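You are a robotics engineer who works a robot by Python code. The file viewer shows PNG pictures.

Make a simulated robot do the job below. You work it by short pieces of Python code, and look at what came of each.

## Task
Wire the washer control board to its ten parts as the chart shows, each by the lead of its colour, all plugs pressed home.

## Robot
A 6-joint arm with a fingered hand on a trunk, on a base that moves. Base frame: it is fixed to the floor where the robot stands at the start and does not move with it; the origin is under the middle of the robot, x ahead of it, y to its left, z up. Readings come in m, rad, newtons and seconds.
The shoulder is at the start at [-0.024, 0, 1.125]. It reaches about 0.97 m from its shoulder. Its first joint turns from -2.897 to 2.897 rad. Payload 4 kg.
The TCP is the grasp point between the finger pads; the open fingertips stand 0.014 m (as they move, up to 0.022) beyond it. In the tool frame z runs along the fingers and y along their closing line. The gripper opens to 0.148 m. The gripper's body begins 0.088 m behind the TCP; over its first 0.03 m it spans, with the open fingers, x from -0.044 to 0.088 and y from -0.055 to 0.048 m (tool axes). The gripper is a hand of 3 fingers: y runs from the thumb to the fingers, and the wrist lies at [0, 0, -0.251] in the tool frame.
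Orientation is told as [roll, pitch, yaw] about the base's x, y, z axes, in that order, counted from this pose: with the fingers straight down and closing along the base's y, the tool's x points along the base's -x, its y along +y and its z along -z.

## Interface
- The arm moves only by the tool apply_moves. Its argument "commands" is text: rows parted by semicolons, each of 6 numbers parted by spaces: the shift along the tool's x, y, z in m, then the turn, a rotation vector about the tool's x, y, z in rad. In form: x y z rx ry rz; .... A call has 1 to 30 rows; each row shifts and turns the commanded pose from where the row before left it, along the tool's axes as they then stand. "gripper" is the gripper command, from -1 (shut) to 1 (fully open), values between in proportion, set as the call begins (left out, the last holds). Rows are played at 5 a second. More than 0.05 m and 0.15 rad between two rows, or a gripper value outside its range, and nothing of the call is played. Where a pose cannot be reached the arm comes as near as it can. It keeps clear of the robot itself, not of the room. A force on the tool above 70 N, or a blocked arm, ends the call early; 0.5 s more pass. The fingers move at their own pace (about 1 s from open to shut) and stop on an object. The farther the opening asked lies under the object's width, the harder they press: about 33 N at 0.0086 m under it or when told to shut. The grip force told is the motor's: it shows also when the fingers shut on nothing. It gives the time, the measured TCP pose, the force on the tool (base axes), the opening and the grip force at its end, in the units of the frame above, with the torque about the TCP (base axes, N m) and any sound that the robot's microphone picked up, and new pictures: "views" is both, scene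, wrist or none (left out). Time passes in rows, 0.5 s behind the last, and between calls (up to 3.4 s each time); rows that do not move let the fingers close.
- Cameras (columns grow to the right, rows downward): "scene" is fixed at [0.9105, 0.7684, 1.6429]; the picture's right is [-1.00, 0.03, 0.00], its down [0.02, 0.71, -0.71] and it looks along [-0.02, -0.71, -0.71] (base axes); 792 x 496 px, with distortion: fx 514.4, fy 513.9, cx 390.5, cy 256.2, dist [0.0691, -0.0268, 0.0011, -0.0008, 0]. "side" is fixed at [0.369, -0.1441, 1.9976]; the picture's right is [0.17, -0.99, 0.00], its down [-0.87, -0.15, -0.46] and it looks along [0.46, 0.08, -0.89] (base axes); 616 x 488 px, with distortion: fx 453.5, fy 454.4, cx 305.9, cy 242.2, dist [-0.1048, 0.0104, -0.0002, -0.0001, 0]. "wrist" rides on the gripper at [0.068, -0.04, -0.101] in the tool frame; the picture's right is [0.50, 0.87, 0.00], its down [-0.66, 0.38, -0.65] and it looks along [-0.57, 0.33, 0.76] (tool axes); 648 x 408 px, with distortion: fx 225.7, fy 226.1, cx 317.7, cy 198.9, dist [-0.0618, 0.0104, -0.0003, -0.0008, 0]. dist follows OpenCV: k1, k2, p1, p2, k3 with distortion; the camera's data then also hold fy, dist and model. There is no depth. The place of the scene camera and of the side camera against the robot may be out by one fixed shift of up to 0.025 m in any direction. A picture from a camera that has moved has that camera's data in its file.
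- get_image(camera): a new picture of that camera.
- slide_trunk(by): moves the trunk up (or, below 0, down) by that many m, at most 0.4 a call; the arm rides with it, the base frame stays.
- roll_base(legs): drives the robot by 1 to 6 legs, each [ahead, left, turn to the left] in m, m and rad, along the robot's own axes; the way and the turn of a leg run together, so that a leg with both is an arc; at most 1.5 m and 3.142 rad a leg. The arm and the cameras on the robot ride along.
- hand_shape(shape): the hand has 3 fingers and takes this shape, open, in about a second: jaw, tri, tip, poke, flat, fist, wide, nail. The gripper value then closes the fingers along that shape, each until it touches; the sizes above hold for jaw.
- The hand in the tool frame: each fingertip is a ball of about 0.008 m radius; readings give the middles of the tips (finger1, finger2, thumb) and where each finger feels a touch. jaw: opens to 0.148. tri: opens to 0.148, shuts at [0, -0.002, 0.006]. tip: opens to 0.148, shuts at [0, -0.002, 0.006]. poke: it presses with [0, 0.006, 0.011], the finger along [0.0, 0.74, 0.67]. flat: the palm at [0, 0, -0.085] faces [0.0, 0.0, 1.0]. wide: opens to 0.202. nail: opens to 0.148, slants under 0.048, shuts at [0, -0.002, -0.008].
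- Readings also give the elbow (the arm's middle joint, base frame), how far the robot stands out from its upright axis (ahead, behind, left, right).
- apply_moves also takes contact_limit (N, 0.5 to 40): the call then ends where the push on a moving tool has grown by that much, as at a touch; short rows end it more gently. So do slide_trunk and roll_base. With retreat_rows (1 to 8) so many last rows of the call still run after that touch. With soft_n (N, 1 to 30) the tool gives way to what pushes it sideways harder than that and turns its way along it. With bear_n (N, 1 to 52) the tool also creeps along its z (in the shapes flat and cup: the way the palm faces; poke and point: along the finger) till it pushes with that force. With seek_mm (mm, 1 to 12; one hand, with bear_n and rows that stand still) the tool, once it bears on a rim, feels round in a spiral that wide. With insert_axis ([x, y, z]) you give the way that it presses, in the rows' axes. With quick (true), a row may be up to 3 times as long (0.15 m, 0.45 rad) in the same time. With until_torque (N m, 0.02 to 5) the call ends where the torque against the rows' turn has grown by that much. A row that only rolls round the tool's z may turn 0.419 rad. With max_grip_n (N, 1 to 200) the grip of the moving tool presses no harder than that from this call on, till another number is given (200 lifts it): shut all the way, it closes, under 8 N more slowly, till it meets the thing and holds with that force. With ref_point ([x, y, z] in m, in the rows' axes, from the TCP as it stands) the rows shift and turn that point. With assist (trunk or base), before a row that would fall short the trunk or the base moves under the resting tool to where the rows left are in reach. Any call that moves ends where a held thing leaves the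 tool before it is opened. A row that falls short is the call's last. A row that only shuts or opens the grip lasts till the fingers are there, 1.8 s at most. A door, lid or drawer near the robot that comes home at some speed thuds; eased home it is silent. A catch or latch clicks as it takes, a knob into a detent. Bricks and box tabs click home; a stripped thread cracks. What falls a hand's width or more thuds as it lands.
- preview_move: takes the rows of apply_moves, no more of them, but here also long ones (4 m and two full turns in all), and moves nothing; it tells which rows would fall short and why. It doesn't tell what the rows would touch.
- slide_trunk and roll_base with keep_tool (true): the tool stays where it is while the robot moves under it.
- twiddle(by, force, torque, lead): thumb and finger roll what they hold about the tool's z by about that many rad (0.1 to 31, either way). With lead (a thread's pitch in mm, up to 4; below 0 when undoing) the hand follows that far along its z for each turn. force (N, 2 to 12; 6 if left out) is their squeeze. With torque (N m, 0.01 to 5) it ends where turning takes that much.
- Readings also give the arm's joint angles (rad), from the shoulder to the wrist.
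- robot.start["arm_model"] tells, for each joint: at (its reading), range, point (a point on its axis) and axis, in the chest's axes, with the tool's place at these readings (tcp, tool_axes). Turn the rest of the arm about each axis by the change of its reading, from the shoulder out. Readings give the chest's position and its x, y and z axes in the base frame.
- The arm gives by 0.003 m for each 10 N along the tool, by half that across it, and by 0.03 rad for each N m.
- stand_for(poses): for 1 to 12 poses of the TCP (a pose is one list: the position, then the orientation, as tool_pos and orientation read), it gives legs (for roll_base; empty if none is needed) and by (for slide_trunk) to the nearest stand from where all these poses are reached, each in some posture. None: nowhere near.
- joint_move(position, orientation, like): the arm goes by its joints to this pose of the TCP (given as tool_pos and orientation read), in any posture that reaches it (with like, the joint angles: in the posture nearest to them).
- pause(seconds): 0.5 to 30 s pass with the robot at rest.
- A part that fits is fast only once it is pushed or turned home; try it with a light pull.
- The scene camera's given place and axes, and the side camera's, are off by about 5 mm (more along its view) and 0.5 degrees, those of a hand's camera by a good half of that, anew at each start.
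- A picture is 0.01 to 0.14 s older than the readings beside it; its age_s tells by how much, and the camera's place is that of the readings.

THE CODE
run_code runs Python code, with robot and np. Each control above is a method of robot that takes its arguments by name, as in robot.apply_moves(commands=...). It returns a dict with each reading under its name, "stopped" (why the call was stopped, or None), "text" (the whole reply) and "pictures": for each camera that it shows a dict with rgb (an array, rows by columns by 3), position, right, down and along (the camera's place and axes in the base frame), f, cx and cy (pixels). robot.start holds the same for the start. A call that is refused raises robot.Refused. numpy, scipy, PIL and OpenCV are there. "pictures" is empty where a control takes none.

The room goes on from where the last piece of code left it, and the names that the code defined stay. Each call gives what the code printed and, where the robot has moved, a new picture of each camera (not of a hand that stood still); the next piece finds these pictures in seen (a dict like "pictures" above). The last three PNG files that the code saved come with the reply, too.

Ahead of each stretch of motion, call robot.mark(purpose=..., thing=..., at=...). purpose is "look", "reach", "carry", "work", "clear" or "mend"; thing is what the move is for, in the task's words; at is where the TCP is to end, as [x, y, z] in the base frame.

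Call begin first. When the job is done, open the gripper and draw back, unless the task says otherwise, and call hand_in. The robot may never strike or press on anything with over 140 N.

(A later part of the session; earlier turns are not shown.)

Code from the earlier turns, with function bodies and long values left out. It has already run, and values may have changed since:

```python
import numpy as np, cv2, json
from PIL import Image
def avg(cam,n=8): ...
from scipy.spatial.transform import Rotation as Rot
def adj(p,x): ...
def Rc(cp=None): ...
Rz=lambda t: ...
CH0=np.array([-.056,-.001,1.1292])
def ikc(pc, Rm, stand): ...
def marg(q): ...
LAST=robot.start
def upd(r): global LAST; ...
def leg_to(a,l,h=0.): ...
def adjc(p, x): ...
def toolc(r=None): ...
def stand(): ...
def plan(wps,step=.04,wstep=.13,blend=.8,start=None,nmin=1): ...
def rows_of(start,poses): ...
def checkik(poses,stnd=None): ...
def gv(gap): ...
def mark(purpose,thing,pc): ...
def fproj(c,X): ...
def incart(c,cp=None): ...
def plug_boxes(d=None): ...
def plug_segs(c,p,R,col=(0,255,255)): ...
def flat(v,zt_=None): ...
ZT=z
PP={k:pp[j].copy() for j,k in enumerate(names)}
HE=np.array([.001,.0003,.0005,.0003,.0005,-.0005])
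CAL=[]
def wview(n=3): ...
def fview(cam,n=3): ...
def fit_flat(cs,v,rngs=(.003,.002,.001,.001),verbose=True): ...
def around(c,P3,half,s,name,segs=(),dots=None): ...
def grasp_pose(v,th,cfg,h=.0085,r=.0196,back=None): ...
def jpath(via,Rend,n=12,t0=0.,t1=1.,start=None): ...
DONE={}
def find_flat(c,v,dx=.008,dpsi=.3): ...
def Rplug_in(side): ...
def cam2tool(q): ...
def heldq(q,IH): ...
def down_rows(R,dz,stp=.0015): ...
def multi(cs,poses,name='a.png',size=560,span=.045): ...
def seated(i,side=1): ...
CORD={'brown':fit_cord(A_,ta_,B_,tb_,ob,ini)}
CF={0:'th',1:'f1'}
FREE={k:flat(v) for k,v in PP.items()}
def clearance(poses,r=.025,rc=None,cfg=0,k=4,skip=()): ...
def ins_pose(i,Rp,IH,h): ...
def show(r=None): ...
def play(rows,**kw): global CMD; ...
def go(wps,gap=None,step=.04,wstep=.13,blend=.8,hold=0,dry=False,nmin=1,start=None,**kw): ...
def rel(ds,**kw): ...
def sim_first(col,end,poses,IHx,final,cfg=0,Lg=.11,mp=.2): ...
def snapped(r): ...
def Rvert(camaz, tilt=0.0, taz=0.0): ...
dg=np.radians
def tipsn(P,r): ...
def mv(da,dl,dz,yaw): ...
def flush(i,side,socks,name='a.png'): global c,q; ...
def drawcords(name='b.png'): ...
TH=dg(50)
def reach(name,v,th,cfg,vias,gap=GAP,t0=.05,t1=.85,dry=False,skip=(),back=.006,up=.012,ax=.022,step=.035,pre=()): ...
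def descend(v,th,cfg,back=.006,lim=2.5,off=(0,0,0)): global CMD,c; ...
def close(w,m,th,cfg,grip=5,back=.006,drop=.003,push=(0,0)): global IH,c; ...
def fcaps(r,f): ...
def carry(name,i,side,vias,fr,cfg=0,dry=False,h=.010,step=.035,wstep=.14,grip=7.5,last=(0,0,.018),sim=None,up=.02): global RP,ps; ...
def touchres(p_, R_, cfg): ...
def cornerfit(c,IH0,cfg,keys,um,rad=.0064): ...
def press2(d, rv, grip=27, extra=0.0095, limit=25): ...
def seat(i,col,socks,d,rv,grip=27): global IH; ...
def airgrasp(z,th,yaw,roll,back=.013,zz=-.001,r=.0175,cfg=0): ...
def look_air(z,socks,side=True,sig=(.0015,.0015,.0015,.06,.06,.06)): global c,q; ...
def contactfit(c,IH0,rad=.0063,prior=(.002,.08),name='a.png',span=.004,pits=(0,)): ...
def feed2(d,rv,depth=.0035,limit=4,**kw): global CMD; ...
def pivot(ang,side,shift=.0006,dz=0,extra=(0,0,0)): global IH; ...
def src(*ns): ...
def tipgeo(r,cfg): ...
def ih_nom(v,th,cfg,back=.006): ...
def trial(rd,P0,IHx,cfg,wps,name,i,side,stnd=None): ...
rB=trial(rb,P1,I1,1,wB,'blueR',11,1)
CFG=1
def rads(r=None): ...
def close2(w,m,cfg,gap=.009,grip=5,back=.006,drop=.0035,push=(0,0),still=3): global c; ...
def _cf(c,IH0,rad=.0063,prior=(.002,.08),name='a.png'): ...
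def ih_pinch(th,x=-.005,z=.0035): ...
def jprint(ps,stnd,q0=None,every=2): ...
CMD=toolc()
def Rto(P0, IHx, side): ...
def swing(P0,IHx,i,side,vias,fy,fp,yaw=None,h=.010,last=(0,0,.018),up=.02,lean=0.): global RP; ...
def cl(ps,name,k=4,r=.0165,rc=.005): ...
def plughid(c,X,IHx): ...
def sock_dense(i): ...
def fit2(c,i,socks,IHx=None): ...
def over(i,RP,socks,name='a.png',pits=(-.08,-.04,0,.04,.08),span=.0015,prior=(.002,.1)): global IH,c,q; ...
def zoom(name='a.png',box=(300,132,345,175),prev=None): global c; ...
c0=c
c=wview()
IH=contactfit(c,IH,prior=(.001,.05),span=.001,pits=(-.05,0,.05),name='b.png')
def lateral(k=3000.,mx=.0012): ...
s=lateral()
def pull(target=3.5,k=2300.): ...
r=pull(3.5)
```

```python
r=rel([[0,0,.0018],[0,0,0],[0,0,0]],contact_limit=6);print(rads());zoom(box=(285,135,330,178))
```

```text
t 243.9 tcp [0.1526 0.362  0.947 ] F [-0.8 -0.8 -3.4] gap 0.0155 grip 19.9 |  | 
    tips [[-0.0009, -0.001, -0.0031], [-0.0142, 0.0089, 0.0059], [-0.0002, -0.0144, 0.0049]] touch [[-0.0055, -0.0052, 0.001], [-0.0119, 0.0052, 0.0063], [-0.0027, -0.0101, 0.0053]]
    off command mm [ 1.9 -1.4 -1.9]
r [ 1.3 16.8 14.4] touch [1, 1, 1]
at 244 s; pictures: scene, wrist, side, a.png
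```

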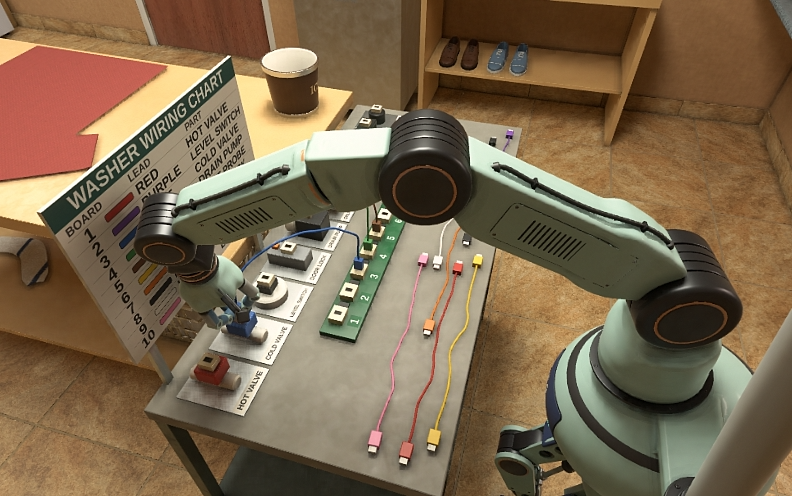

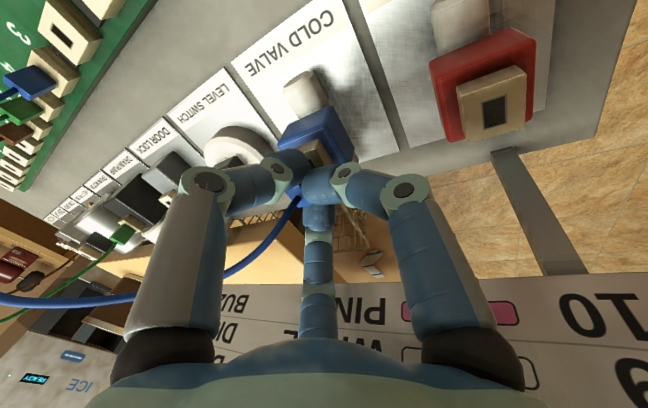

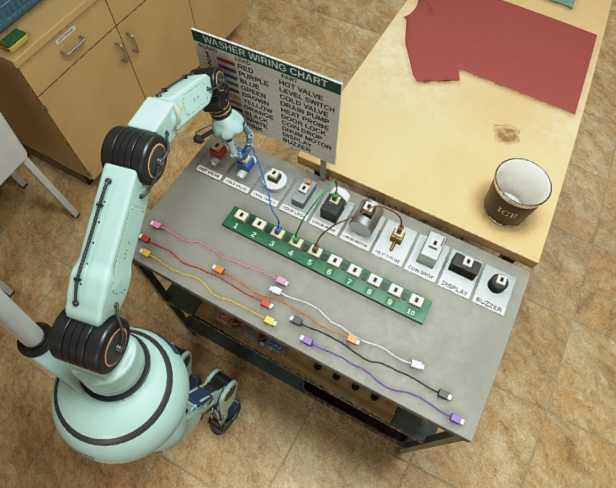

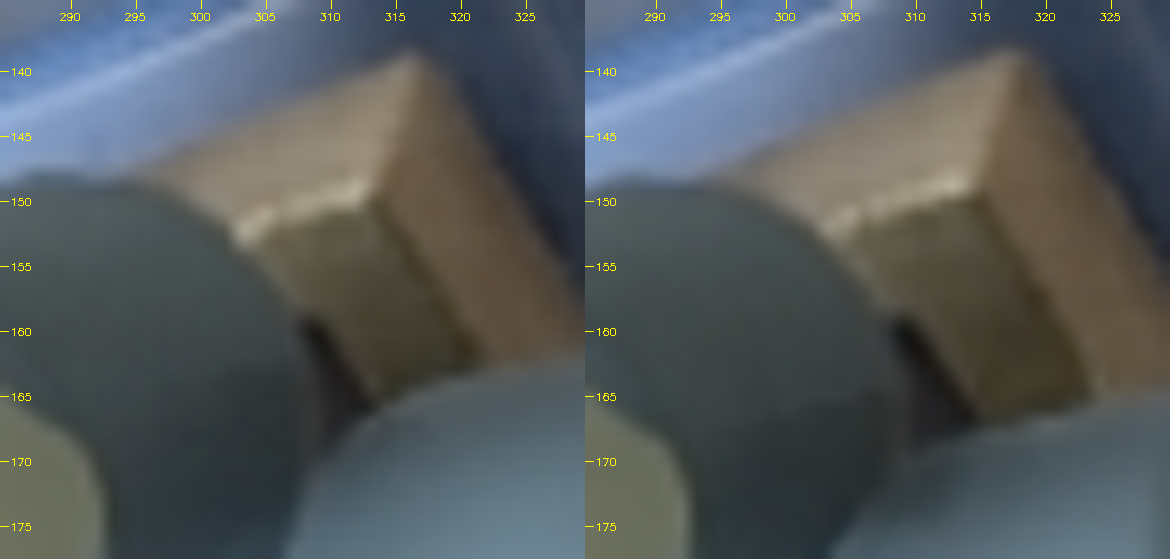

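```python
pull.__defaults__=(3.5,1900.)
def topview(cam,box,res=.0005,z=.003,grid=.02):
    a0,a1,l0,l1=box;A=np.arange(a1,a0,-res);L=np.arange(l1,l0,-res);G=np.stack(np.meshgrid(A,L,indexing='ij'),-1).reshape(-1,2);X=np.c_[G,np.full(len(G),ZT+z)]
    u=fproj(cam,X).astype(np.float32);dep=(X-cam['position'])@cam['along'];off=np.linalg.norm(np.cross(X-cam['position'],cam['along']),axis=1)/np.maximum(dep,1e-6);u[(dep<=0)|(off>1.9)]=-10
    im=cv2.remap(np.clip(cam['rgb'],0,255).astype(np.uint8),u[:,0].reshape(len(A),len(L)),u[:,1].reshape(len(A),len(L)),cv2.INTER_CUBIC).copy()
    for a in np.arange(np.ceil(a0/grid)*grid,a1,grid): y=int((a1-a)/res);cv2.line(im,(0,y),(8,y),(255,255,0),1);cv2.putText(im,'%.2f'%a,(10,y+4),0,.35,(255,255,0),1)
    for l in np.arange(np.ceil(l0/grid)*grid,l1,grid): x=int((l1-l)/res);cv2.line(im,(x,0),(x,8),(255,255,0),1);cv2.putText(im,'%.2f'%l,(x-13,18),0,.33,(255,255,0),1)
    return im
print([(n,np.round(k['tool'][0],2).tolist()) for n,k in list(enumerate(CAL))[-18:]])
sc=fview('scene');dc=fview('side');box=(-.27,-.07,-.24,.32)
k1=[k for k in CAL if abs(k['tool'][0][1]+.03)<.005 and k['tool'][0][2]>.97][-1];k2=[k for k in CAL if abs(k['tool'][0][1]-.167)<.005 and k['tool'][0][2]>.97][-1]
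Image.fromarray(np.vstack([topview(k,box) for k in(dc,k1,k2)])).save('a.png')
```

```text
[(79, [-0.11, -0.17, 0.91]), (80, [-0.12, -0.19, 0.88]), (81, [-0.12, -0.18, 0.88]), (82, [-0.12, -0.18, 0.88]), (83, [-0.12, -0.18, 0.88]), (84, [-0.15, -0.03, 0.98]), (85, [-0.15, 0.17, 0.98]), (86, [0.15, 0.36, 0.96]), (87, [0.15, 0.36, 0.96]), (88, [0.15, 0.36, 0.95]), (89, [0.15, 0.36, 0.95]), (90, [0.15, 0.36, 0.95]), (91, [0.15, 0.36, 0.95]), (92, [0.15, 0.36, 0.95]), (93, [0.15, 0.36, 0.95]), (94, [0.15, 0.36, 0.94]), (95, [0.15, 0.36, 0.95]), (96, [0.15, 0.36, 0.95])]
at 244 s; pictures: a.png
```

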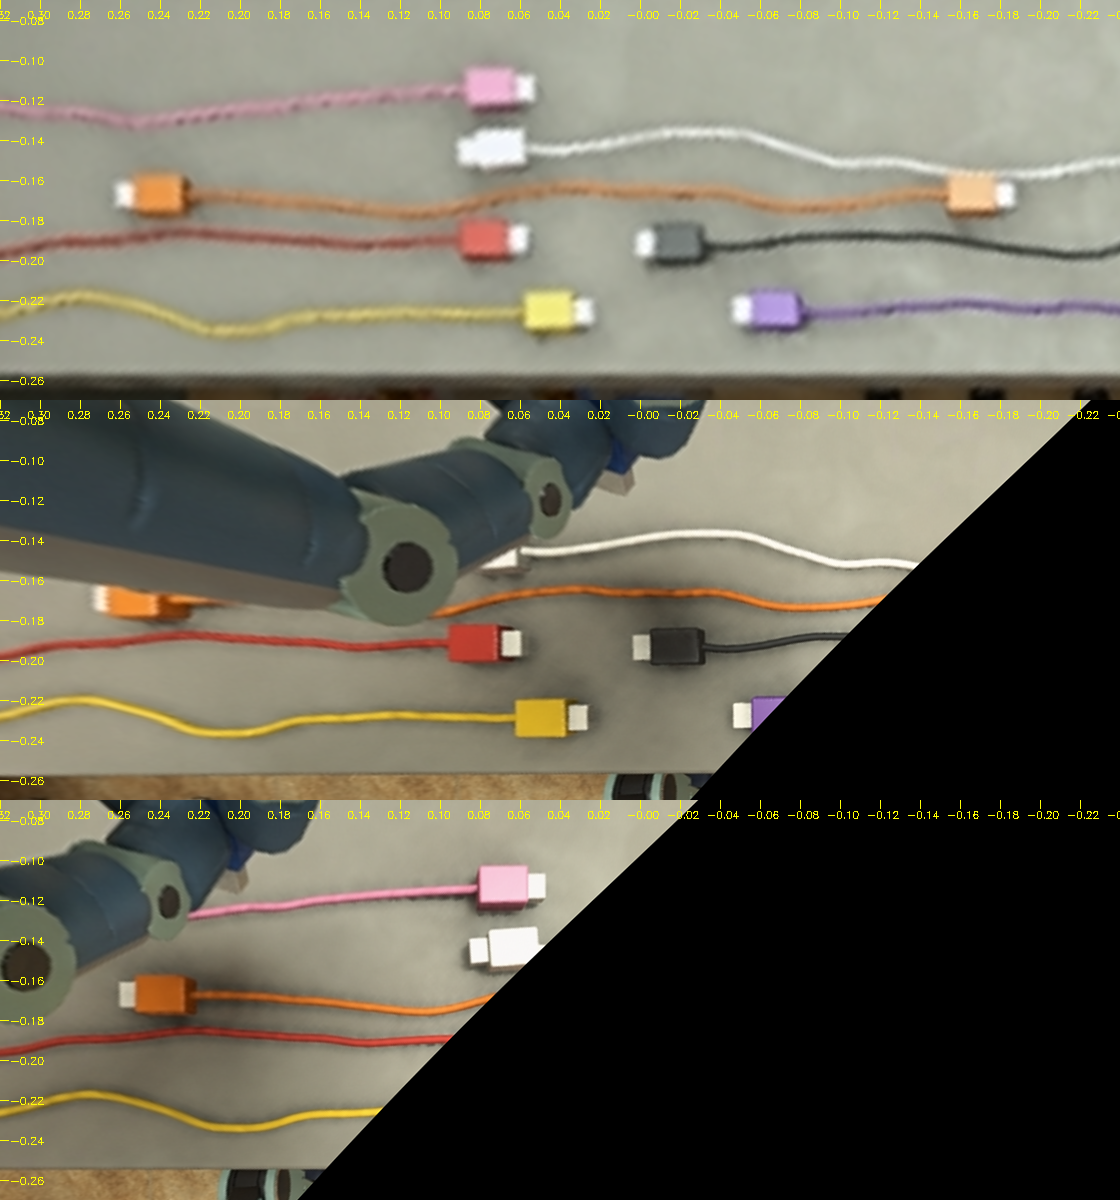

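```python
for nm in('yellowR','redR','blackL'):
    w_=fit_flat([k1,dc],PP[nm],rngs=(.002,.001,.001),verbose=False);print(nm,np.round(w_,4),np.round(w_-PP[nm],4))
def hand_fine(r,cfg,rc=None):
    o=[]
    for f in('f1','f2','th'):
        for A,B,rad in fcaps(rc if(rc is not None and f==CF[cfg]) else r,f): o+=[(A+(B-A)*t,rad) for t in np.linspace(0,1,9)]
    return np.array([q[0] for q in o]),np.array([q[1] for q in o])
def gclear(P,names,r,cfg):
    H,rad=hand_fine(r,cfg);X=H@P[1].T+P[0];o=[]
    for nm in names:
        p,R=FREE[nm];Y=(X-p)@R;o.append(round(float((np.minimum(*[np.linalg.norm(np.maximum(np.abs(Y-c_)-h,0),axis=2-1) for c_,h in plug_boxes()])-rad).min()*1e3),1))
    return o
v=PP['yellowR']
for th in(25,30,35,40,50):
    print(th,[(yw,gclear(grasp_pose(v+[-.001,0,dg(yw)],dg(th),0,h=.0093,r=.0215,back=.004),['redR','yellowR'],.0215,0)) for yw in(0,8,15)])
```

```text
yellowR [-0.228   0.0444 -1.563 ] [-0.0013  0.0006 -0.0149]
redR [-0.1919  0.0767 -1.5688] [-0.0008  0.0006 -0.0021]
blackL [-0.1937 -0.0198  1.5773] [-0.001  -0.     -0.0018]
25 [(0, [-1.2, 0.9]), (8, [-3.0, 0.1]), (15, [-2.2, -0.8])]
30 [(0, [-2.6, 0.9]), (8, [-4.0, 0.1]), (15, [-2.7, -0.8])]
35 [(0, [-4.0, 0.9]), (8, [-4.9, 0.1]), (15, [-3.7, -0.8])]
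40 [(0, [-5.5, 0.9]), (8, [-5.8, 0.1]), (15, [-4.8, -0.8])]
50 [(0, [-8.3, 0.9]), (8, [-8.3, 0.1]), (15, [-6.3, -0.8])]
at 244 s; pictures: none, as the robot has not moved
```

```python
for sl_ in(.283,.2,.12,.05,-.05):
    o=[]
    for yw in(0,20,30,40):
        P=grasp_pose(v+[0,0,dg(yw)],TH,0,h=.0093,r=.022,back=.005);s,d_=ikc(*P,(-.473,sl_,0));o.append((yw,'%.2f'%d_,'%.2f'%max([marg(x) for x in s]) if s else None))
    P=ins_pose(5,Rplug_in(-1),ih_nom(v,dg(56),0)[1],.01);s,d_=ikc(*P,(-.473,sl_,0));P2=ins_pose(13,Rplug_in(1),ih_nom(v,dg(56),1)[1],.0);s2,d2=ikc(*P2,(-.473,sl_,0))
    print(sl_,o,'sock6 %.3f'%d_,bool(s),'lock %.3f'%d2,bool(s2))
P=grasp_pose(v+[0,0,dg(40)],TH,0);print(P[0]-P[1][:,2]*.25-[0,0,ZT],P[0]+P[1]@[.075,-.044,-.108]-[0,0,ZT],CH0,LAST['stands out'] if 'stands out' in LAST else '')
```

```text
0.283 [(0, '0.28', '0.02'), (20, '0.23', '-0.16'), (30, '0.20', '-0.22'), (40, '0.19', '-0.26')] sock6 0.683 True lock 0.653 True
0.2 [(0, '0.28', '0.01'), (20, '0.22', '-0.18'), (30, '0.19', '-0.26'), (40, '0.17', '-0.33')] sock6 0.629 True lock 0.661 True
0.12 [(0, '0.30', '0.08'), (20, '0.24', '-0.11'), (30, '0.21', '-0.20'), (40, '0.18', '-0.29')] sock6 0.584 True lock 0.678 True
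0.05 [(0, '0.34', '0.18'), (20, '0.28', '0.00'), (30, '0.25', '-0.09'), (40, '0.22', '-0.18')] sock6 0.551 True lock 0.701 True
-0.05 [(0, '0.40', '0.39'), (20, '0.35', '0.23'), (30, '0.32', '0.14'), (40, '0.29', '0.04')] sock6 0.517 True lock 0.743 False
[-0.3546  0.1894  0.1806] [-0.3205  0.0369  0.123 ] [-0.056  -0.001   1.1292] [0.68, 0.278, 0.362, 0.26]
at 244 s; pictures: none, as the robot has not moved
```

```python
PP['yellowR']=np.array([-.2277,.0443,-1.561]);PP['redR']=np.array([-.1917,.0765,-1.568])
for nm in('yellowR','redR'): FREE[nm]=flat(PP[nm])
v=PP['yellowR'];ST=(-.60,.08,0)
def turned(v,yw,r,cfg,dx=0,dy=0,h=.0095,back=.005,th=TH):
    P=grasp_pose([v[0],v[1],v[2]+yw],th,cfg,h=h,r=r,back=0);f=Rz(v[2]);return P[0]+f@[-back+dx,dy,0],P[1]
for yw in(35,42,48):
  for r_ in(.024,.026):
    best=max([(min(gclear(turned(v,dg(yw),r_,0,dx,dy),['redR','yellowR'],r_,0)),dx,dy) for dx in np.arange(-.008,.0081,.002) for dy in np.arange(-.004,.0041,.001)])
    P=turned(v,dg(yw),r_,0,*best[1:]);s,d_=ikc(*P,ST);X=(tipsn(P,r_)-flat(v)[0])@flat(v)[1];print(yw,r_,np.round(best,4),'margin %.2f'%max(marg(x) for x in s),np.round(X[:2,:2]*1e3,1).tolist())
P0,I0=ih_nom(v,TH,0);I56=ih_nom(v,dg(56),0)[1];print(ikc(*ins_pose(5,Rplug_in(-1),I56,.01),ST)[1])
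for vias in([(-.22,-.05,.085),(-.19,-.135,.125),(-.08,-.10,.115)],[(-.22,-.06,.09),(-.18,-.16,.13),(-.08,-.11,.12)]):
    W=swing(P0,I56,5,-1,vias,[.3,.6,.9],[.3,.65,.9]);s0,ps=plan(W,.035,.14,start=P0);print(len(ps),checkik(ps,ST),cl(ps[1:],'yellowR'))
    rd=sim_first('yellow','R',ps,I56,seated(5,-1),cfg=0)
```

```text
35 0.024 [ 4.3   -0.008 -0.004] margin 0.14 [[-1.1, -21.0], [-24.9, 13.0]]
35 0.026 [ 3.9   -0.008 -0.004] margin 0.14 [[-0.1, -22.4], [-25.9, 14.4]]
42 0.024 [ 2.7   -0.004 -0.004] margin 0.07 [[4.9, -19.4], [-22.9, 11.4]]
42 0.026 [ 4.    -0.004 -0.004] margin 0.07 [[6.1, -20.7], [-24.1, 12.7]]
48 0.024 [ 1.2   -0.002 -0.004] margin 0.01 [[8.4, -17.9], [-22.4, 9.9]]
48 0.026 [ 2.3    0.    -0.004] margin 0.01 [[11.7, -19.1], [-21.7, 11.1]]
0.6791426731529117
16 margin 0.40 reach 0.679 jump 1.05 [((15.2, 14, 24), 'sock5'), ((15.8, 14, 28), 'sock6'), ((27.2, 14, 24), 'board'), ((30.7, 0, 16), 'redR')]
  free plug p [-0.211  0.234  0.006] nose [-0.79  0.61 -0.  ] face [-0.01 -0.    1.  ] hand-cord 32 
  cord [[-0.014, 0.003, 0.097], [-0.041, 0.059, 0.094], [-0.07, 0.106, 0.064], [-0.107, 0.147, 0.031], [-0.152, 0.187, 0.011]]
16 margin 0.40 reach 0.679 jump 1.05 [((15.2, 14, 24), 'sock5'), ((15.8, 14, 28), 'sock6'), ((27.2, 14, 24), 'board'), ((31.9, 0, 16), 'redR')]
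  free plug p [-0.21   0.216  0.006] nose [-0.9   0.45 -0.  ] face [0. 0. 1.] hand-cord 34 
  cord [[-0.009, 0.003, 0.098], [-0.029, 0.062, 0.097], [-0.056, 0.11, 0.066], [-0.093, 0.149, 0.032], [-0.143, 0.182, 0.011]]
at 244 s; pictures: none, as the robot has not moved
```

```python
def vof(z): return np.array([z[0][0],z[0][1],np.arctan2(z[1][1,0],z[1][0,0])])
for vias in([(-.225,-.07,.085),(-.20,-.175,.125),(-.09,-.12,.115)],[(-.23,-.07,.075),(-.215,-.17,.105),(-.10,-.12,.12)],[(-.23,-.07,.075),(-.215,-.19,.11),(-.10,-.14,.115)],[(-.23,-.07,.075),(-.215,-.17,.105),(-.12,-.07,.12)]):
    W=swing(P0,I56,5,-1,vias,[.3,.6,.9],[.3,.65,.9]);s0,ps=plan(W,.035,.14,start=P0)
    rd=sim_first('yellow','R',ps,I56,seated(5,-1),cfg=0);vv=vof(rd.B());Pg=grasp_pose(vv,TH,1,h=.0093,r=.022,back=.005)
    print(len(ps),np.round(vv,3),'orangeL,redR',gclear(Pg,['orangeL','redR'],.022,1),'tips',np.round(tipsn(Pg,.022)[1:,:2],3).tolist())
```

```text
free plug p [-0.215  0.208  0.006] nose [-0.92  0.39 -0.  ] face [0.   0.01 1.  ] hand-cord 34 
  cord [[-0.009, 0.003, 0.098], [-0.03, 0.062, 0.098], [-0.057, 0.11, 0.066], [-0.095, 0.147, 0.032], [-0.147, 0.178, 0.01]]
17 [-0.215  0.208  2.738] orangeL,redR [-5.8, 51.1] tips [[-0.203, 0.224], [-0.218, 0.189]]
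  free plug p [-0.219  0.215  0.006] nose [-0.88  0.48 -0.  ] face [-0.  0.  1.] hand-cord 33 
  cord [[-0.012, 0.002, 0.098], [-0.036, 0.06, 0.096], [-0.065, 0.107, 0.065], [-0.103, 0.145, 0.031], [-0.153, 0.179, 0.011]]
17 [-0.219  0.215  2.646] orangeL,redR [-4.8, 55.7] tips [[-0.205, 0.23], [-0.223, 0.196]]
  free plug p [-0.219  0.198  0.006] nose [-0.95  0.32 -0.  ] face [0.   0.01 1.  ] hand-cord 34 
  cord [[-0.008, 0.003, 0.098], [-0.028, 0.062, 0.098], [-0.055, 0.11, 0.067], [-0.095, 0.146, 0.032], [-0.148, 0.173, 0.01]]
17 [-0.219  0.198  2.818] orangeL,redR [-2.6, 44.0] tips [[-0.208, 0.215], [-0.22, 0.179]]
  free plug p [-0.221  0.227  0.006] nose [-0.8   0.59 -0.  ] face [-0.01 -0.01  1.  ] hand-cord 31 
  cord [[-0.015, 0.002, 0.097], [-0.045, 0.057, 0.093], [-0.077, 0.103, 0.063], [-0.115, 0.143, 0.03], [-0.161, 0.182, 0.01]]
17 [-0.221  0.227  2.506] orangeL,redR [-4.7, 63.9] tips [[-0.206, 0.24], [-0.228, 0.209]]
at 244 s; pictures: none, as the robot has not moved
```

```python
for vias in([(-.23,-.08,.075),(-.22,-.21,.11),(-.11,-.15,.115)],[(-.23,-.08,.08),(-.22,-.21,.14),(-.12,-.13,.13)],[(-.23,-.08,.09),(-.22,-.19,.17),(-.12,-.10,.15)],[(-.23,-.06,.12),(-.22,-.13,.22),(-.12,-.07,.18)]):
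    W=swing(P0,I56,5,-1,vias,[.3,.6,.9],[.3,.65,.9]);s0,ps=plan(W,.035,.14,start=P0)
    rd=sim_first('yellow','R',ps,I56,seated(5,-1),cfg=0);vv=vof(rd.B());Pg=grasp_pose(vv,TH,1,h=.0093,r=.022,back=.005)
    print(len(ps),checkik(ps,ST),np.round(vv,3),'orangeL,redR',gclear(Pg,['orangeL','redR'],.022,1),'tips',np.round(tipsn(Pg,.022)[1:,:2],3).tolist())
```

```text
free plug p [-0.22   0.185  0.006] nose [-0.98  0.21  0.  ] face [0.   0.01 1.  ] hand-cord 34 
  cord [[-0.007, 0.003, 0.099], [-0.025, 0.063, 0.099], [-0.051, 0.111, 0.067], [-0.092, 0.145, 0.032], [-0.147, 0.168, 0.01]]
18 margin 0.37 reach 0.679 jump 1.05 [-0.22   0.185  2.931] orangeL,redR [5.1, 35.3] tips [[-0.211, 0.202], [-0.219, 0.165]]
  free plug p [-0.214  0.173  0.006] nose [-1.    0.09  0.  ] face [0.   0.02 1.  ] hand-cord 34 
  cord [[-0.004, 0.003, 0.099], [-0.018, 0.064, 0.099], [-0.042, 0.113, 0.068], [-0.083, 0.146, 0.032], [-0.139, 0.164, 0.01]]
19 margin 0.37 reach 0.679 jump 1.05 [-0.214  0.173  3.047] orangeL,redR [10.9, 32.0] tips [[-0.207, 0.192], [-0.211, 0.154]]
  free plug p [-0.212  0.177  0.006] nose [-0.99  0.12  0.  ] face [0.   0.02 1.  ] hand-cord 34 
  cord [[-0.004, 0.003, 0.099], [-0.018, 0.064, 0.099], [-0.042, 0.113, 0.068], [-0.082, 0.147, 0.032], [-0.138, 0.166, 0.01]]
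19 margin 0.37 reach 0.679 jump 1.05 [-0.212  0.177  3.021] orangeL,redR [8.3, 34.5] tips [[-0.205, 0.196], [-0.21, 0.158]]
  free plug p [-0.213  0.196  0.006] nose [-0.96  0.27 -0.  ] face [0.   0.01 1.  ] hand-cord 34 
  cord [[-0.006, 0.003, 0.099], [-0.023, 0.063, 0.099], [-0.048, 0.112, 0.067], [-0.087, 0.148, 0.032], [-0.141, 0.174, 0.01]]
18 margin 0.38 reach 0.679 jump 1.05 [-0.213  0.196  2.868] orangeL,redR [-3.3, 43.6] tips [[-0.203, 0.213], [-0.213, 0.176]]
at 244 s; pictures: none, as the robot has not moved
```

```python
DONE[11]='blue';FREE.pop('blueR',None);CORD['blue']=rB.curve()
Pt=turned(v,dg(35),.024,0,-.008,-.004);hov=(Pt[0]-Pt[1][:,2]*.022+[0,0,.012],Pt[1])
p,R=CMD;print(np.degrees(np.arctan2(*(R@[.068,-.04,0])[[1,0]])),np.degrees(np.arctan2(*(Pt[1]@[.068,-.04,-.101])[[1,0]])))
def away(col,ds,wps,gap=.028,step=.035,wstep=.14,dry=False,**kw):
    # open on the first short rows, then flow on along the way points
    p,R=CMD;pre=[(p+np.sum(ds[:k+1],0),R) for k in range(len(ds))];s0,ps=plan(wps,step,wstep,.8,start=pre[-1]);ps=pre+ps
    print(len(ps),'rows',checkik(ps),clearance(ps[len(ds):],r=.008+gap/2,cfg=CFG,k=4))
    if dry: return ps
    mark('clear',col+' plug',ps[-1][0]);return play(rows_of(CMD,ps),gripper=gv(gap),**kw)
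UP=lambda a,l:[np.array(x,float) for x in([0,0,.0005],[a*.001,l*.001,.006],[a*.006,l*.006,.015])]
Rm=Rvert(dg(172),dg(12),dg(120))
W=[(np.array([.135,.40,ZT+.145]),R),(np.array([.0,.385,ZT+.165]),Rm)]
ps=away('blue',UP(-.3,1),W,gap=.032,dry=True)
```

```text
152.09821088291199 178.33768017026435
10 rows margin 0.72 reach 0.669 jump 0.18 [((11.3, 0, 12), 'cord blue'), ((18.7, 0, 47), 'chart'), ((22.9, 0, 12), 'plug11'), ((45.0, 0, 12), 'sock11')]
at 244 s; pictures: none, as the robot has not moved
```

```python
W=[(np.array([.135,.40,ZT+.145]),R),(np.array([.0,.385,ZT+.165]),Rvert(dg(188),dg(12),dg(120)))]
r=away('blue',UP(-.3,1),W,gap=.032)
CFG=0;mark('reach','yellow lead, plug',hov[0]);r=upd(robot.roll_base(legs=[leg_to(-.60,.08)]));show();CMD=toolc();print(stand())
wps=jpath([hov[0]+[.01,.02,.045],hov[0]+[0,0,.02],hov[0]],hov[1],t0=0,t1=.85,start=CMD);ps=go(wps,dry=True,step=.035,wstep=.14);print(clearance(ps,r=.024,cfg=0,k=3))
```

```text
10 rows margin 0.73 reach 0.669 jump 0.18 [((12.2, 0, 12), 'cord blue'), ((19.3, 0, 47), 'chart'), ((24.7, 0, 12), 'plug11'), ((46.5, 0, 12), 'sock11')]
t 247.0 tcp [0.0014 0.3814 1.0226] F [ 0.2  0.5 -0.3] gap 0.0331 grip 0.0 |  | 
    off command mm [ 1.4 -3.6 -2.2]
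t 249.4 tcp [-0.1243  0.1887  1.0238] F [-0.3  0.6  1.5] gap 0.0331 grip 0.1 |  | 
[-0.601   0.0845  0.0023]
11 rows margin 0.11 reach 0.517 jump 0.18
[((24.2, 10, 0), 'yellowR'), ((25.2, 10, 12), 'redR'), ((26.9, 10, 12), 'table')]
at 249 s; pictures: scene, wrist, side
```

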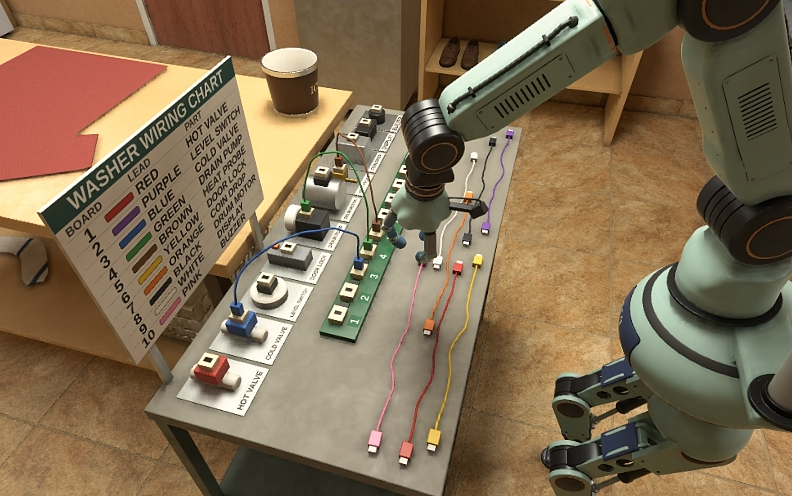

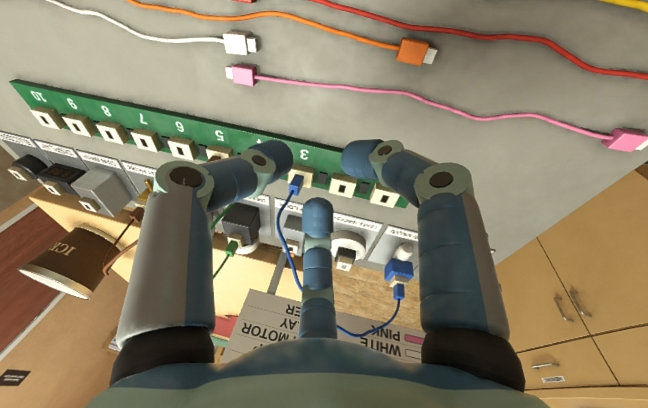

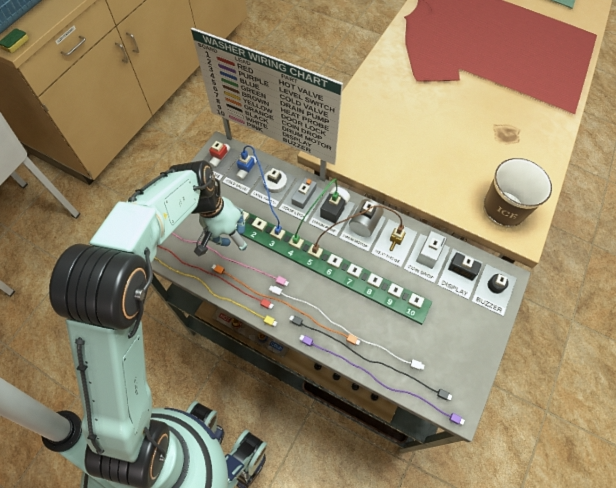

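```python
c=wview(5);cb=c
r=go(wps,step=.035,wstep=.14,hold=2)
c=wview();v=find_flat(c,PP['yellowR'],dx=.005,dpsi=.08);vr=find_flat(c,PP['redR'],dx=.005,dpsi=.08)
around(c,flat(v)[0]+[0,.01,0],75,5,'a.png',plug_segs(c,*flat(v))+plug_segs(c,*flat(vr)));multi([cb],[seated(11)],'b.png',400,.04)
```

```text
13 rows margin 0.11 reach 0.517 jump 0.18
t 252.3 tcp [-0.2395  0.0659  0.9078] F [-0.4 -0.1 -0.1] gap 0.0331 grip 0.1 |  | 
    off command mm [ 0.3 -2.5 -0.6]
flat [-0.2283  0.0445 -1.5759] moved [-0.0006  0.0002 -0.0149]
flat [-0.1922  0.0763 -1.5916] moved [-0.0005 -0.0002 -0.0236]
at 252 s; pictures: scene, wrist, side, a.png, b.png
```

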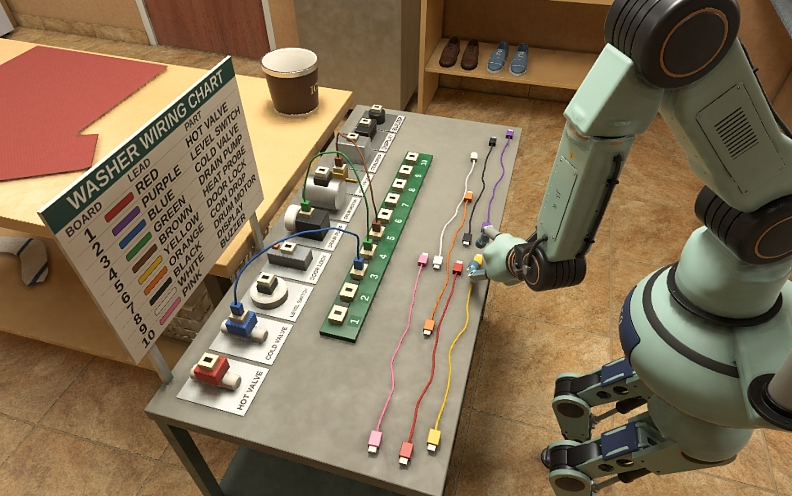

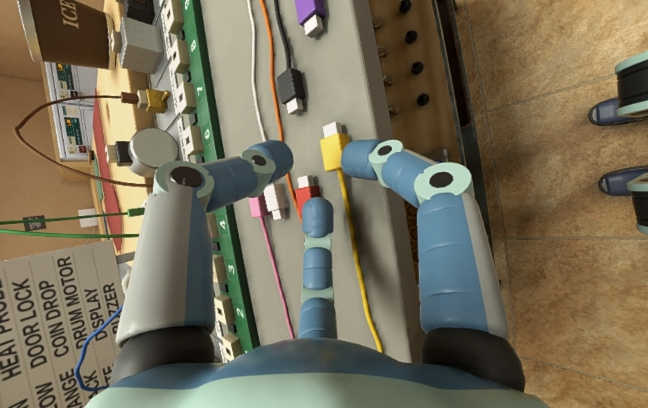

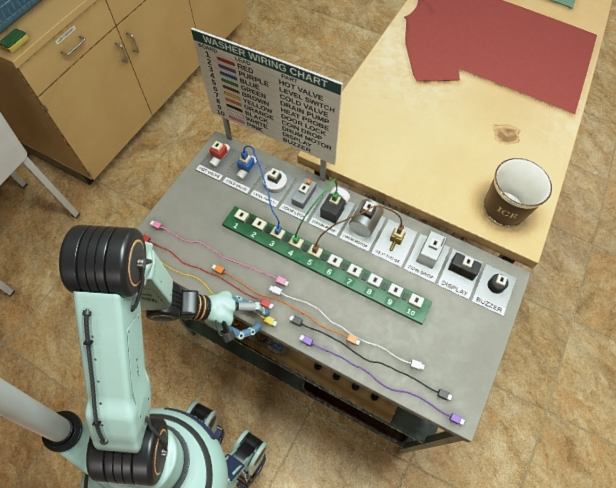

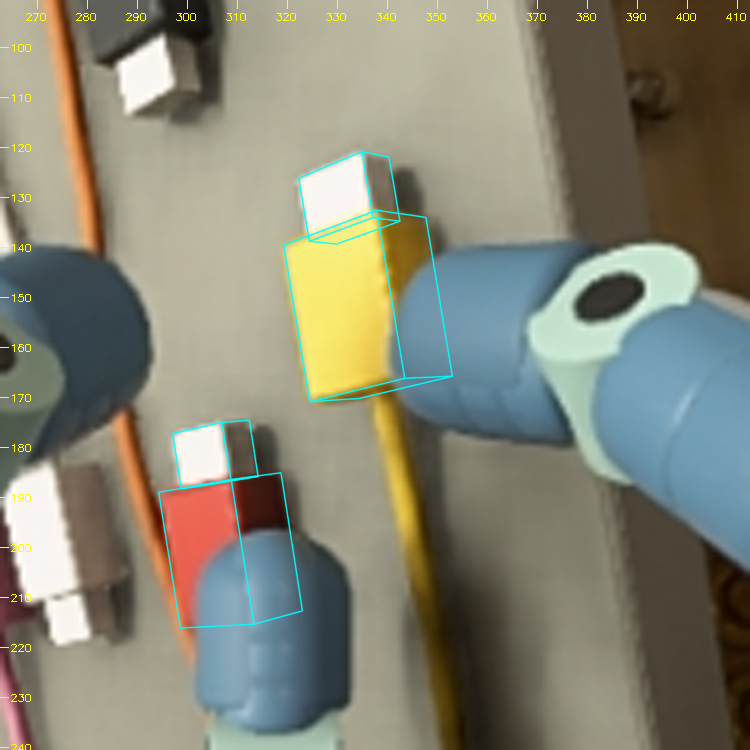

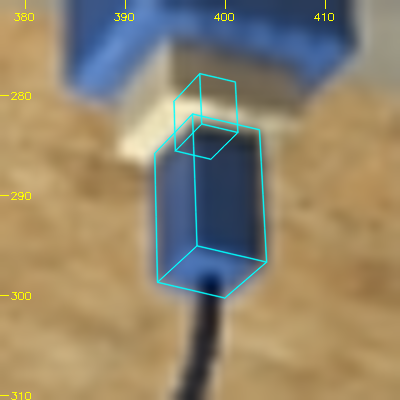

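```python
def wview(n=3):
    c=avg('wrist',n);raw=dict(c);c=incart(adjc(c,HE));c['tips']=LAST['fingertips'];c['raw']=raw;c['tool']=toolc()
    p,R=cam2tool(c);p2,R2=c['tool'];rv_=Rot.from_matrix(R2@R.T).as_rotvec()*.5
    if np.linalg.norm(p2-p)<.008:
        Q=Rot.from_rotvec(rv_).as_matrix();c=adj(c,np.r_[(p+p2)/2+Q@(c['position']-p)-c['position'],rv_])
    CAL.append(c);return c
c=wview();v=find_flat(c,v,dx=.002,dpsi=.03);vr=find_flat(c,vr,dx=.002,dpsi=.03);FREE['yellowR']=flat(v);FREE['redR']=flat(vr)
CMD=cam2tool(c);Pt=turned(v,dg(35),.024,0,-.008,-.0035);print(gclear(Pt,['redR','yellowR'],.024,0))
s0,a=plan([(Pt[0]+[0,0,.011],Pt[1])],step=.008,start=CMD)
r=play(rows_of(s0,a)+down_rows(Pt[1],.0135,.0023),contact_limit=2.5)
def tipsat(z,c=None):
    p,R=toolc() if c is None else cam2tool(c);return np.round((np.array(LAST['fingertips'])@R.T+p-z[0])@z[1]*1e3,1).tolist()
c=wview();w=find_flat(c,v,dx=.003,dpsi=.1);print(tipsat(flat(w),c));around(c,flat(v)[0]+[0,.01,0],75,5,'a.png',plug_segs(c,*flat(w))+plug_segs(c,*flat(vr)));
```

```text
flat [-0.2265  0.0436 -1.5802] moved [ 0.0018 -0.001  -0.0043]
flat [-0.1901  0.0756 -1.5935] moved [ 0.0021 -0.0007 -0.0019]
[3.8, 3.8]
t 254.9 tcp [-0.2281  0.0534  0.8815] F [ 0.6 -0.5  1.2] gap 0.033 grip 0.1 |  | 
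    tips [[0.0201, 0.0105, 0.0059], [-0.021, 0.0108, 0.006], [0.0004, -0.024, 0.006]] touch [[0.0234, 0.0177, 0.0116], [-0.0248, 0.0179, 0.0116], None]
    off command mm [-0.1 -0.6  1.7]
flat [-0.2264  0.0429 -1.5814] moved [ 0.     -0.0007 -0.0012]
[[-1.1, -20.3, 3.9], [-24.9, 13.2, 3.5], [5.6, 8.6, 30.3]]
at 255 s; pictures: scene, wrist, side, a.png
```

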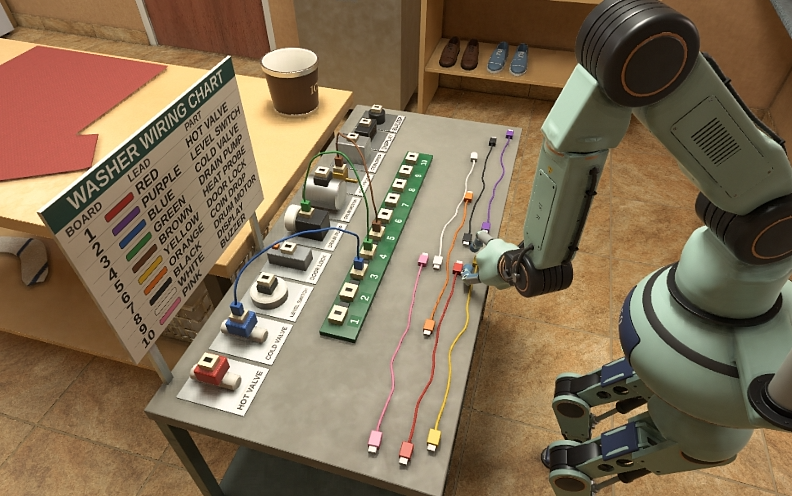

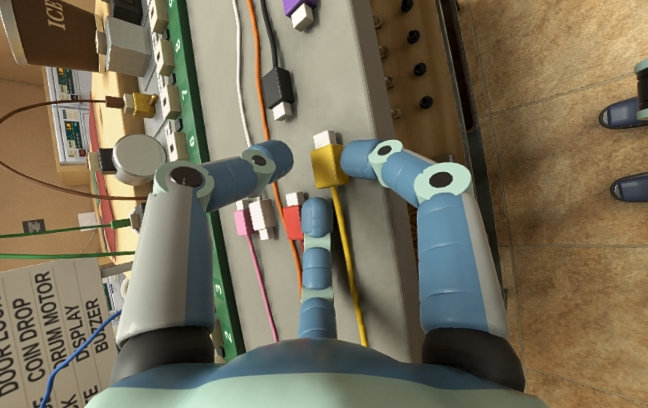

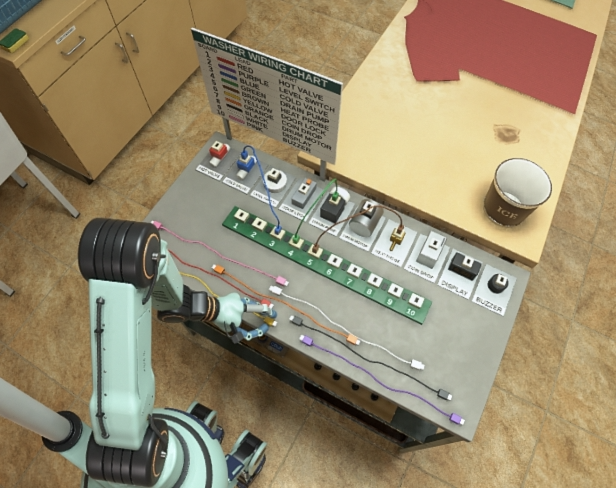

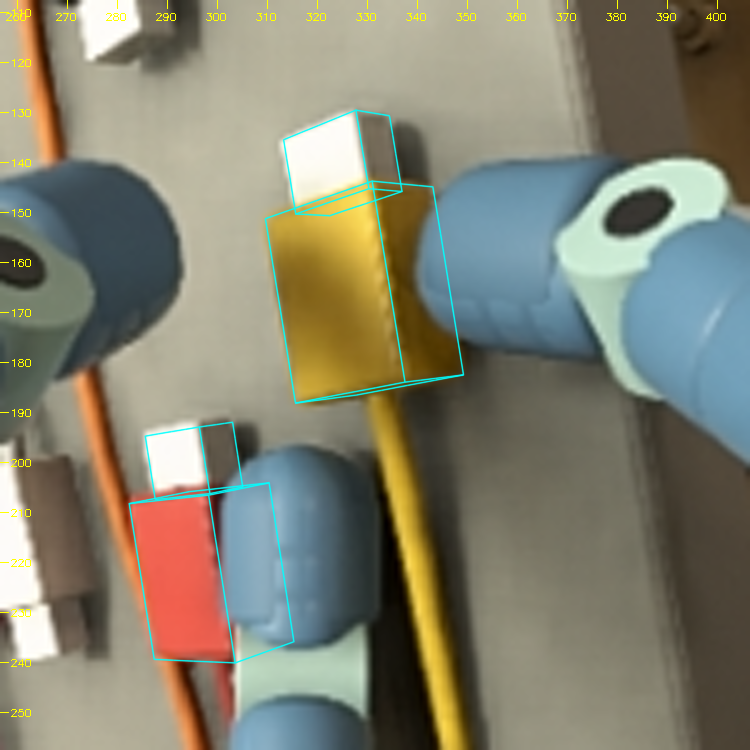

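```python
def recmd(c):
    # express the commanded pose in the frame that the wrist picture gives
    global CMD
    p,R=cam2tool(c);CMD=(np.r_[p[:2],CMD[0][2]],R)
recmd(c);Pq=turned(w,0,.024,0,0,0,h=.0108,back=.0058);Pm=turned(w,dg(17),.024,0,-.005,-.0005,h=.0108)
print([gclear(P,['yellowR'],.024,0) for P in plan([Pm,Pq],.008,.11,.3,start=CMD)[1]],np.round((Pq[0]-CMD[0])*1e3,1))
r=go([Pm,Pq],step=.008,wstep=.11,blend=.3,hold=1,contact_limit=6)
c=wview();w=find_flat(c,w,dx=.003,dpsi=.1);print(tipsat(flat(w),c));around(c,flat(v)[0]+[0,.005,0],65,6,'a.png',plug_segs(c,*flat(w)));
```

```text
[[4.6], [3.5], [3.1], [3.3], [3.6], [4.0], [4.0]] [ 2.5 -8.3  3.8]
8 rows margin 0.18 reach 0.439 jump 0.14
t 257.0 tcp [-0.2267  0.045   0.884 ] F [-1.1 -0.7  0.1] gap 0.0334 grip 0.1 |  | 
    off command mm [-0.4 -0.5  0.4]
flat [-0.2273  0.0429 -1.5662] moved [-0.0009  0.      0.0152]
[[-6.7, -20.6, 5.2], [-6.6, 19.4, 5.0], [16.7, -0.3, 32.7]]
at 257 s; pictures: scene, wrist, side, a.png
```

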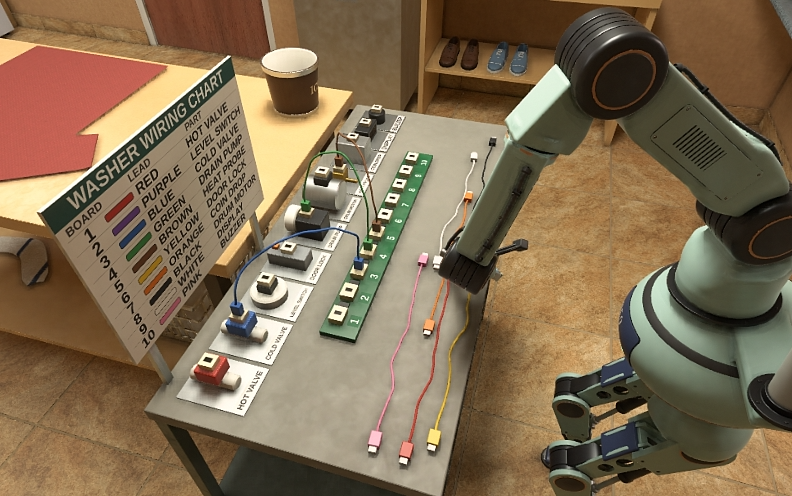

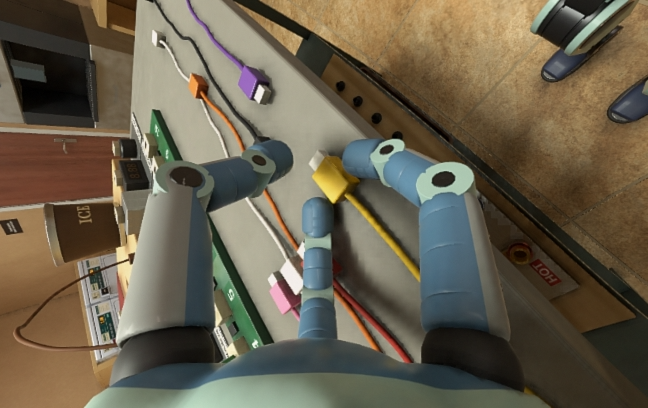

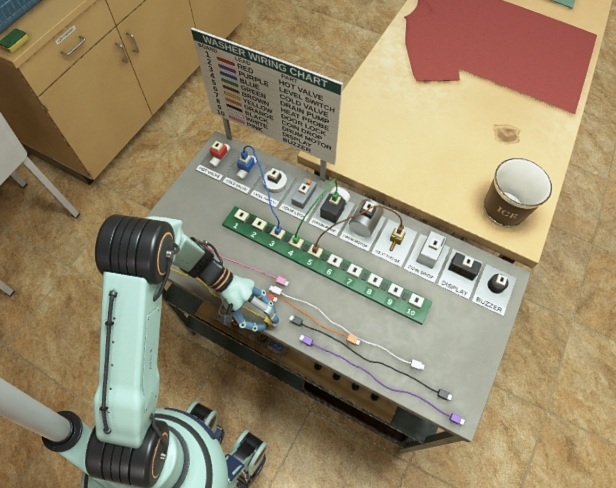

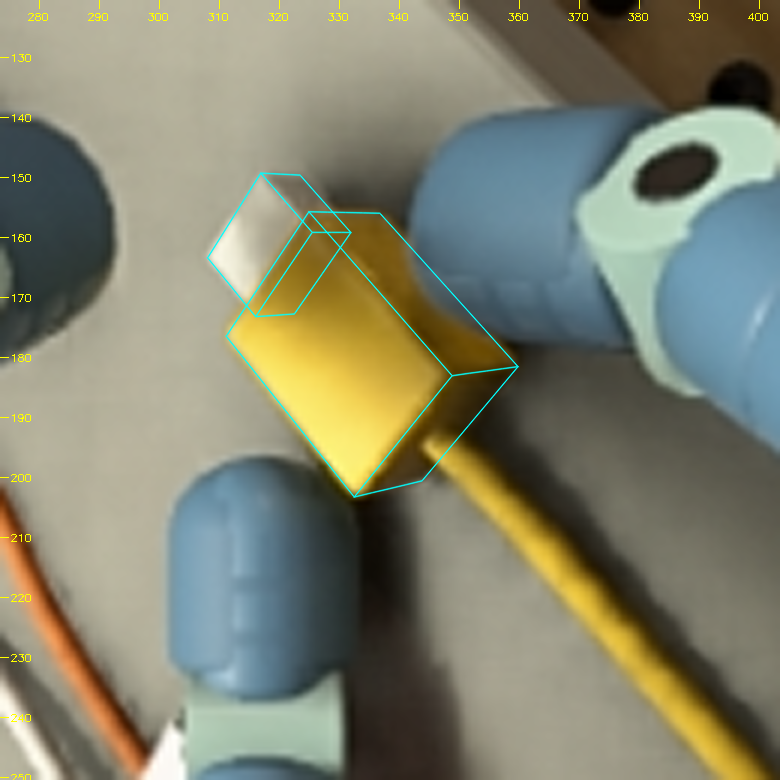

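```python
m=np.array(tipsat(flat(w),c))[:2]*1e-3
r=close2(w,m,0,back=.0055,drop=.0052);print(tipsat(flat(w)))
c=wview();IH=contactfit(c,ih_pinch(TH),prior=(.002,.06),span=.003)
```

```text
t 258.1 tcp [-0.2258  0.0462  0.8785] F [-0.1 -0.  -0.2] gap 0.0175 grip 5.3 |  | 
    tips [[0.0149, 0.006, 0.005], [-0.0155, 0.0052, 0.0054], [0.0002, -0.0121, 0.0037]] touch [[0.009, 0.0052, 0.0046], [-0.0087, 0.0044, 0.0049], None]
    off command mm [0.3 0.4 0.1]
r [16.1 16.3 12.1] touch [1, 1, 0]
[[-3.6, -13.3, 5.0], [-2.3, 17.0, 5.3], [7.3, 1.2, 19.6]]
coarse [0.  0.  1.5] 0 in hand: theta 48.9 tips [[-5.9, -15.0, 3.3], [-4.6, 15.4, 3.3], [5.3, -0.3, 17.6]] n 89 rms 0.24 moved [0.2 0.8 1. ] [ 0.01 -0.02  0.01]
at 258 s; pictures: scene, wrist, side, a.png
```

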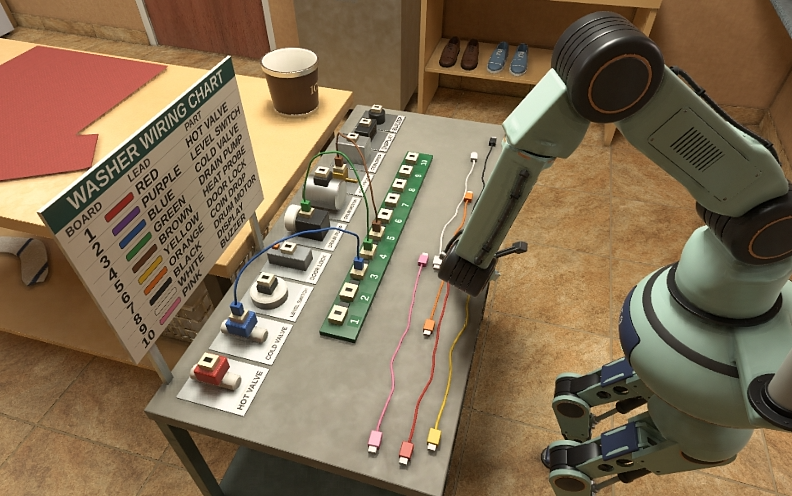

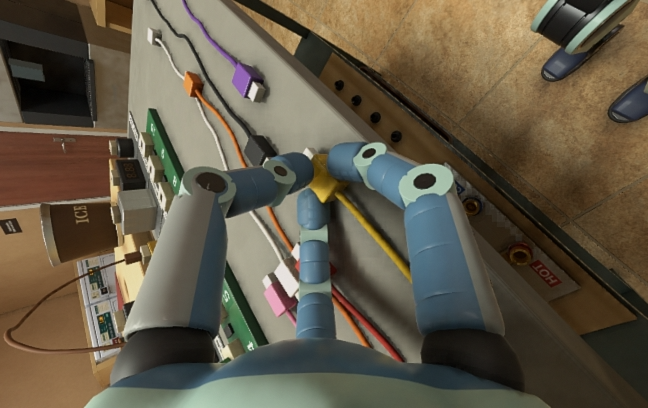

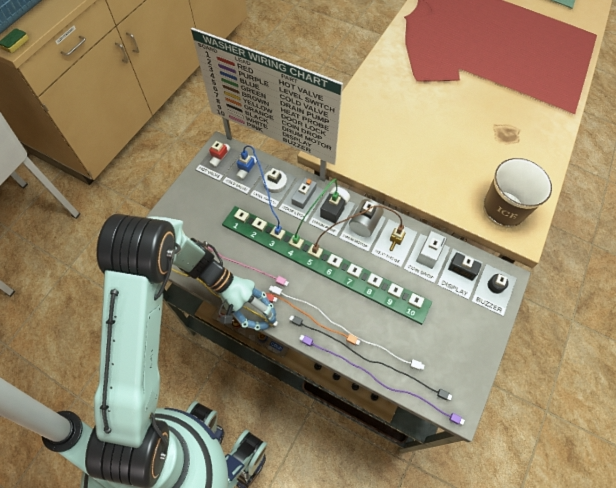

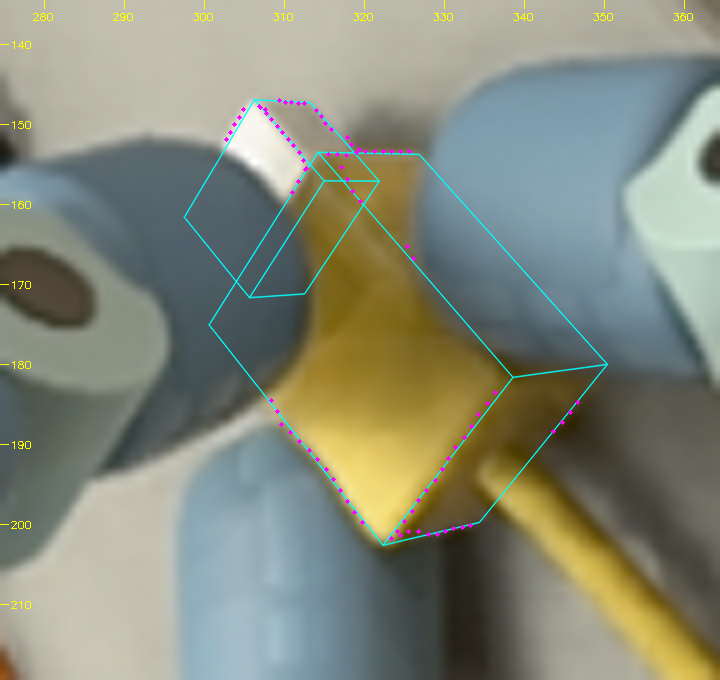

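```python
w2=find_flat(c,w,dx=.006,dpsi=.1);print(tipsat(flat(w2),c));p,R=cam2tool(c);dv=(flat(w2)[0]-c['position']);print(np.round(dv/-dv[2]@flat(w2)[1],2))
ZP=[.0035,.003];IHb=contactfit(c,IH,prior=(.003,.06),span=.001,name=None);ZP=[.0035,.0009]
sc=fview('scene');dc=fview('side');multi([dc],[heldq(c,IH)],'a.png',600,.05)
```

```text
flat [-0.2252  0.0401 -1.5482] moved [ 0.0021 -0.0028  0.018 ]
[[-7.2, -15.9, 5.3], [-5.4, 14.5, 5.5], [3.9, -1.5, 19.9]]
[ 0.56  0.61 -1.  ]
coarse [ 0.   0.  -0.5] 0 in hand: theta 48.8 tips [[-5.9, -15.0, 3.4], [-4.7, 15.4, 3.4], [5.2, -0.3, 17.7]] n 89 rms 0.23 moved [-0.  -0.3 -0.2] [ 0. -0.  0.]
at 261 s; pictures: a.png
```

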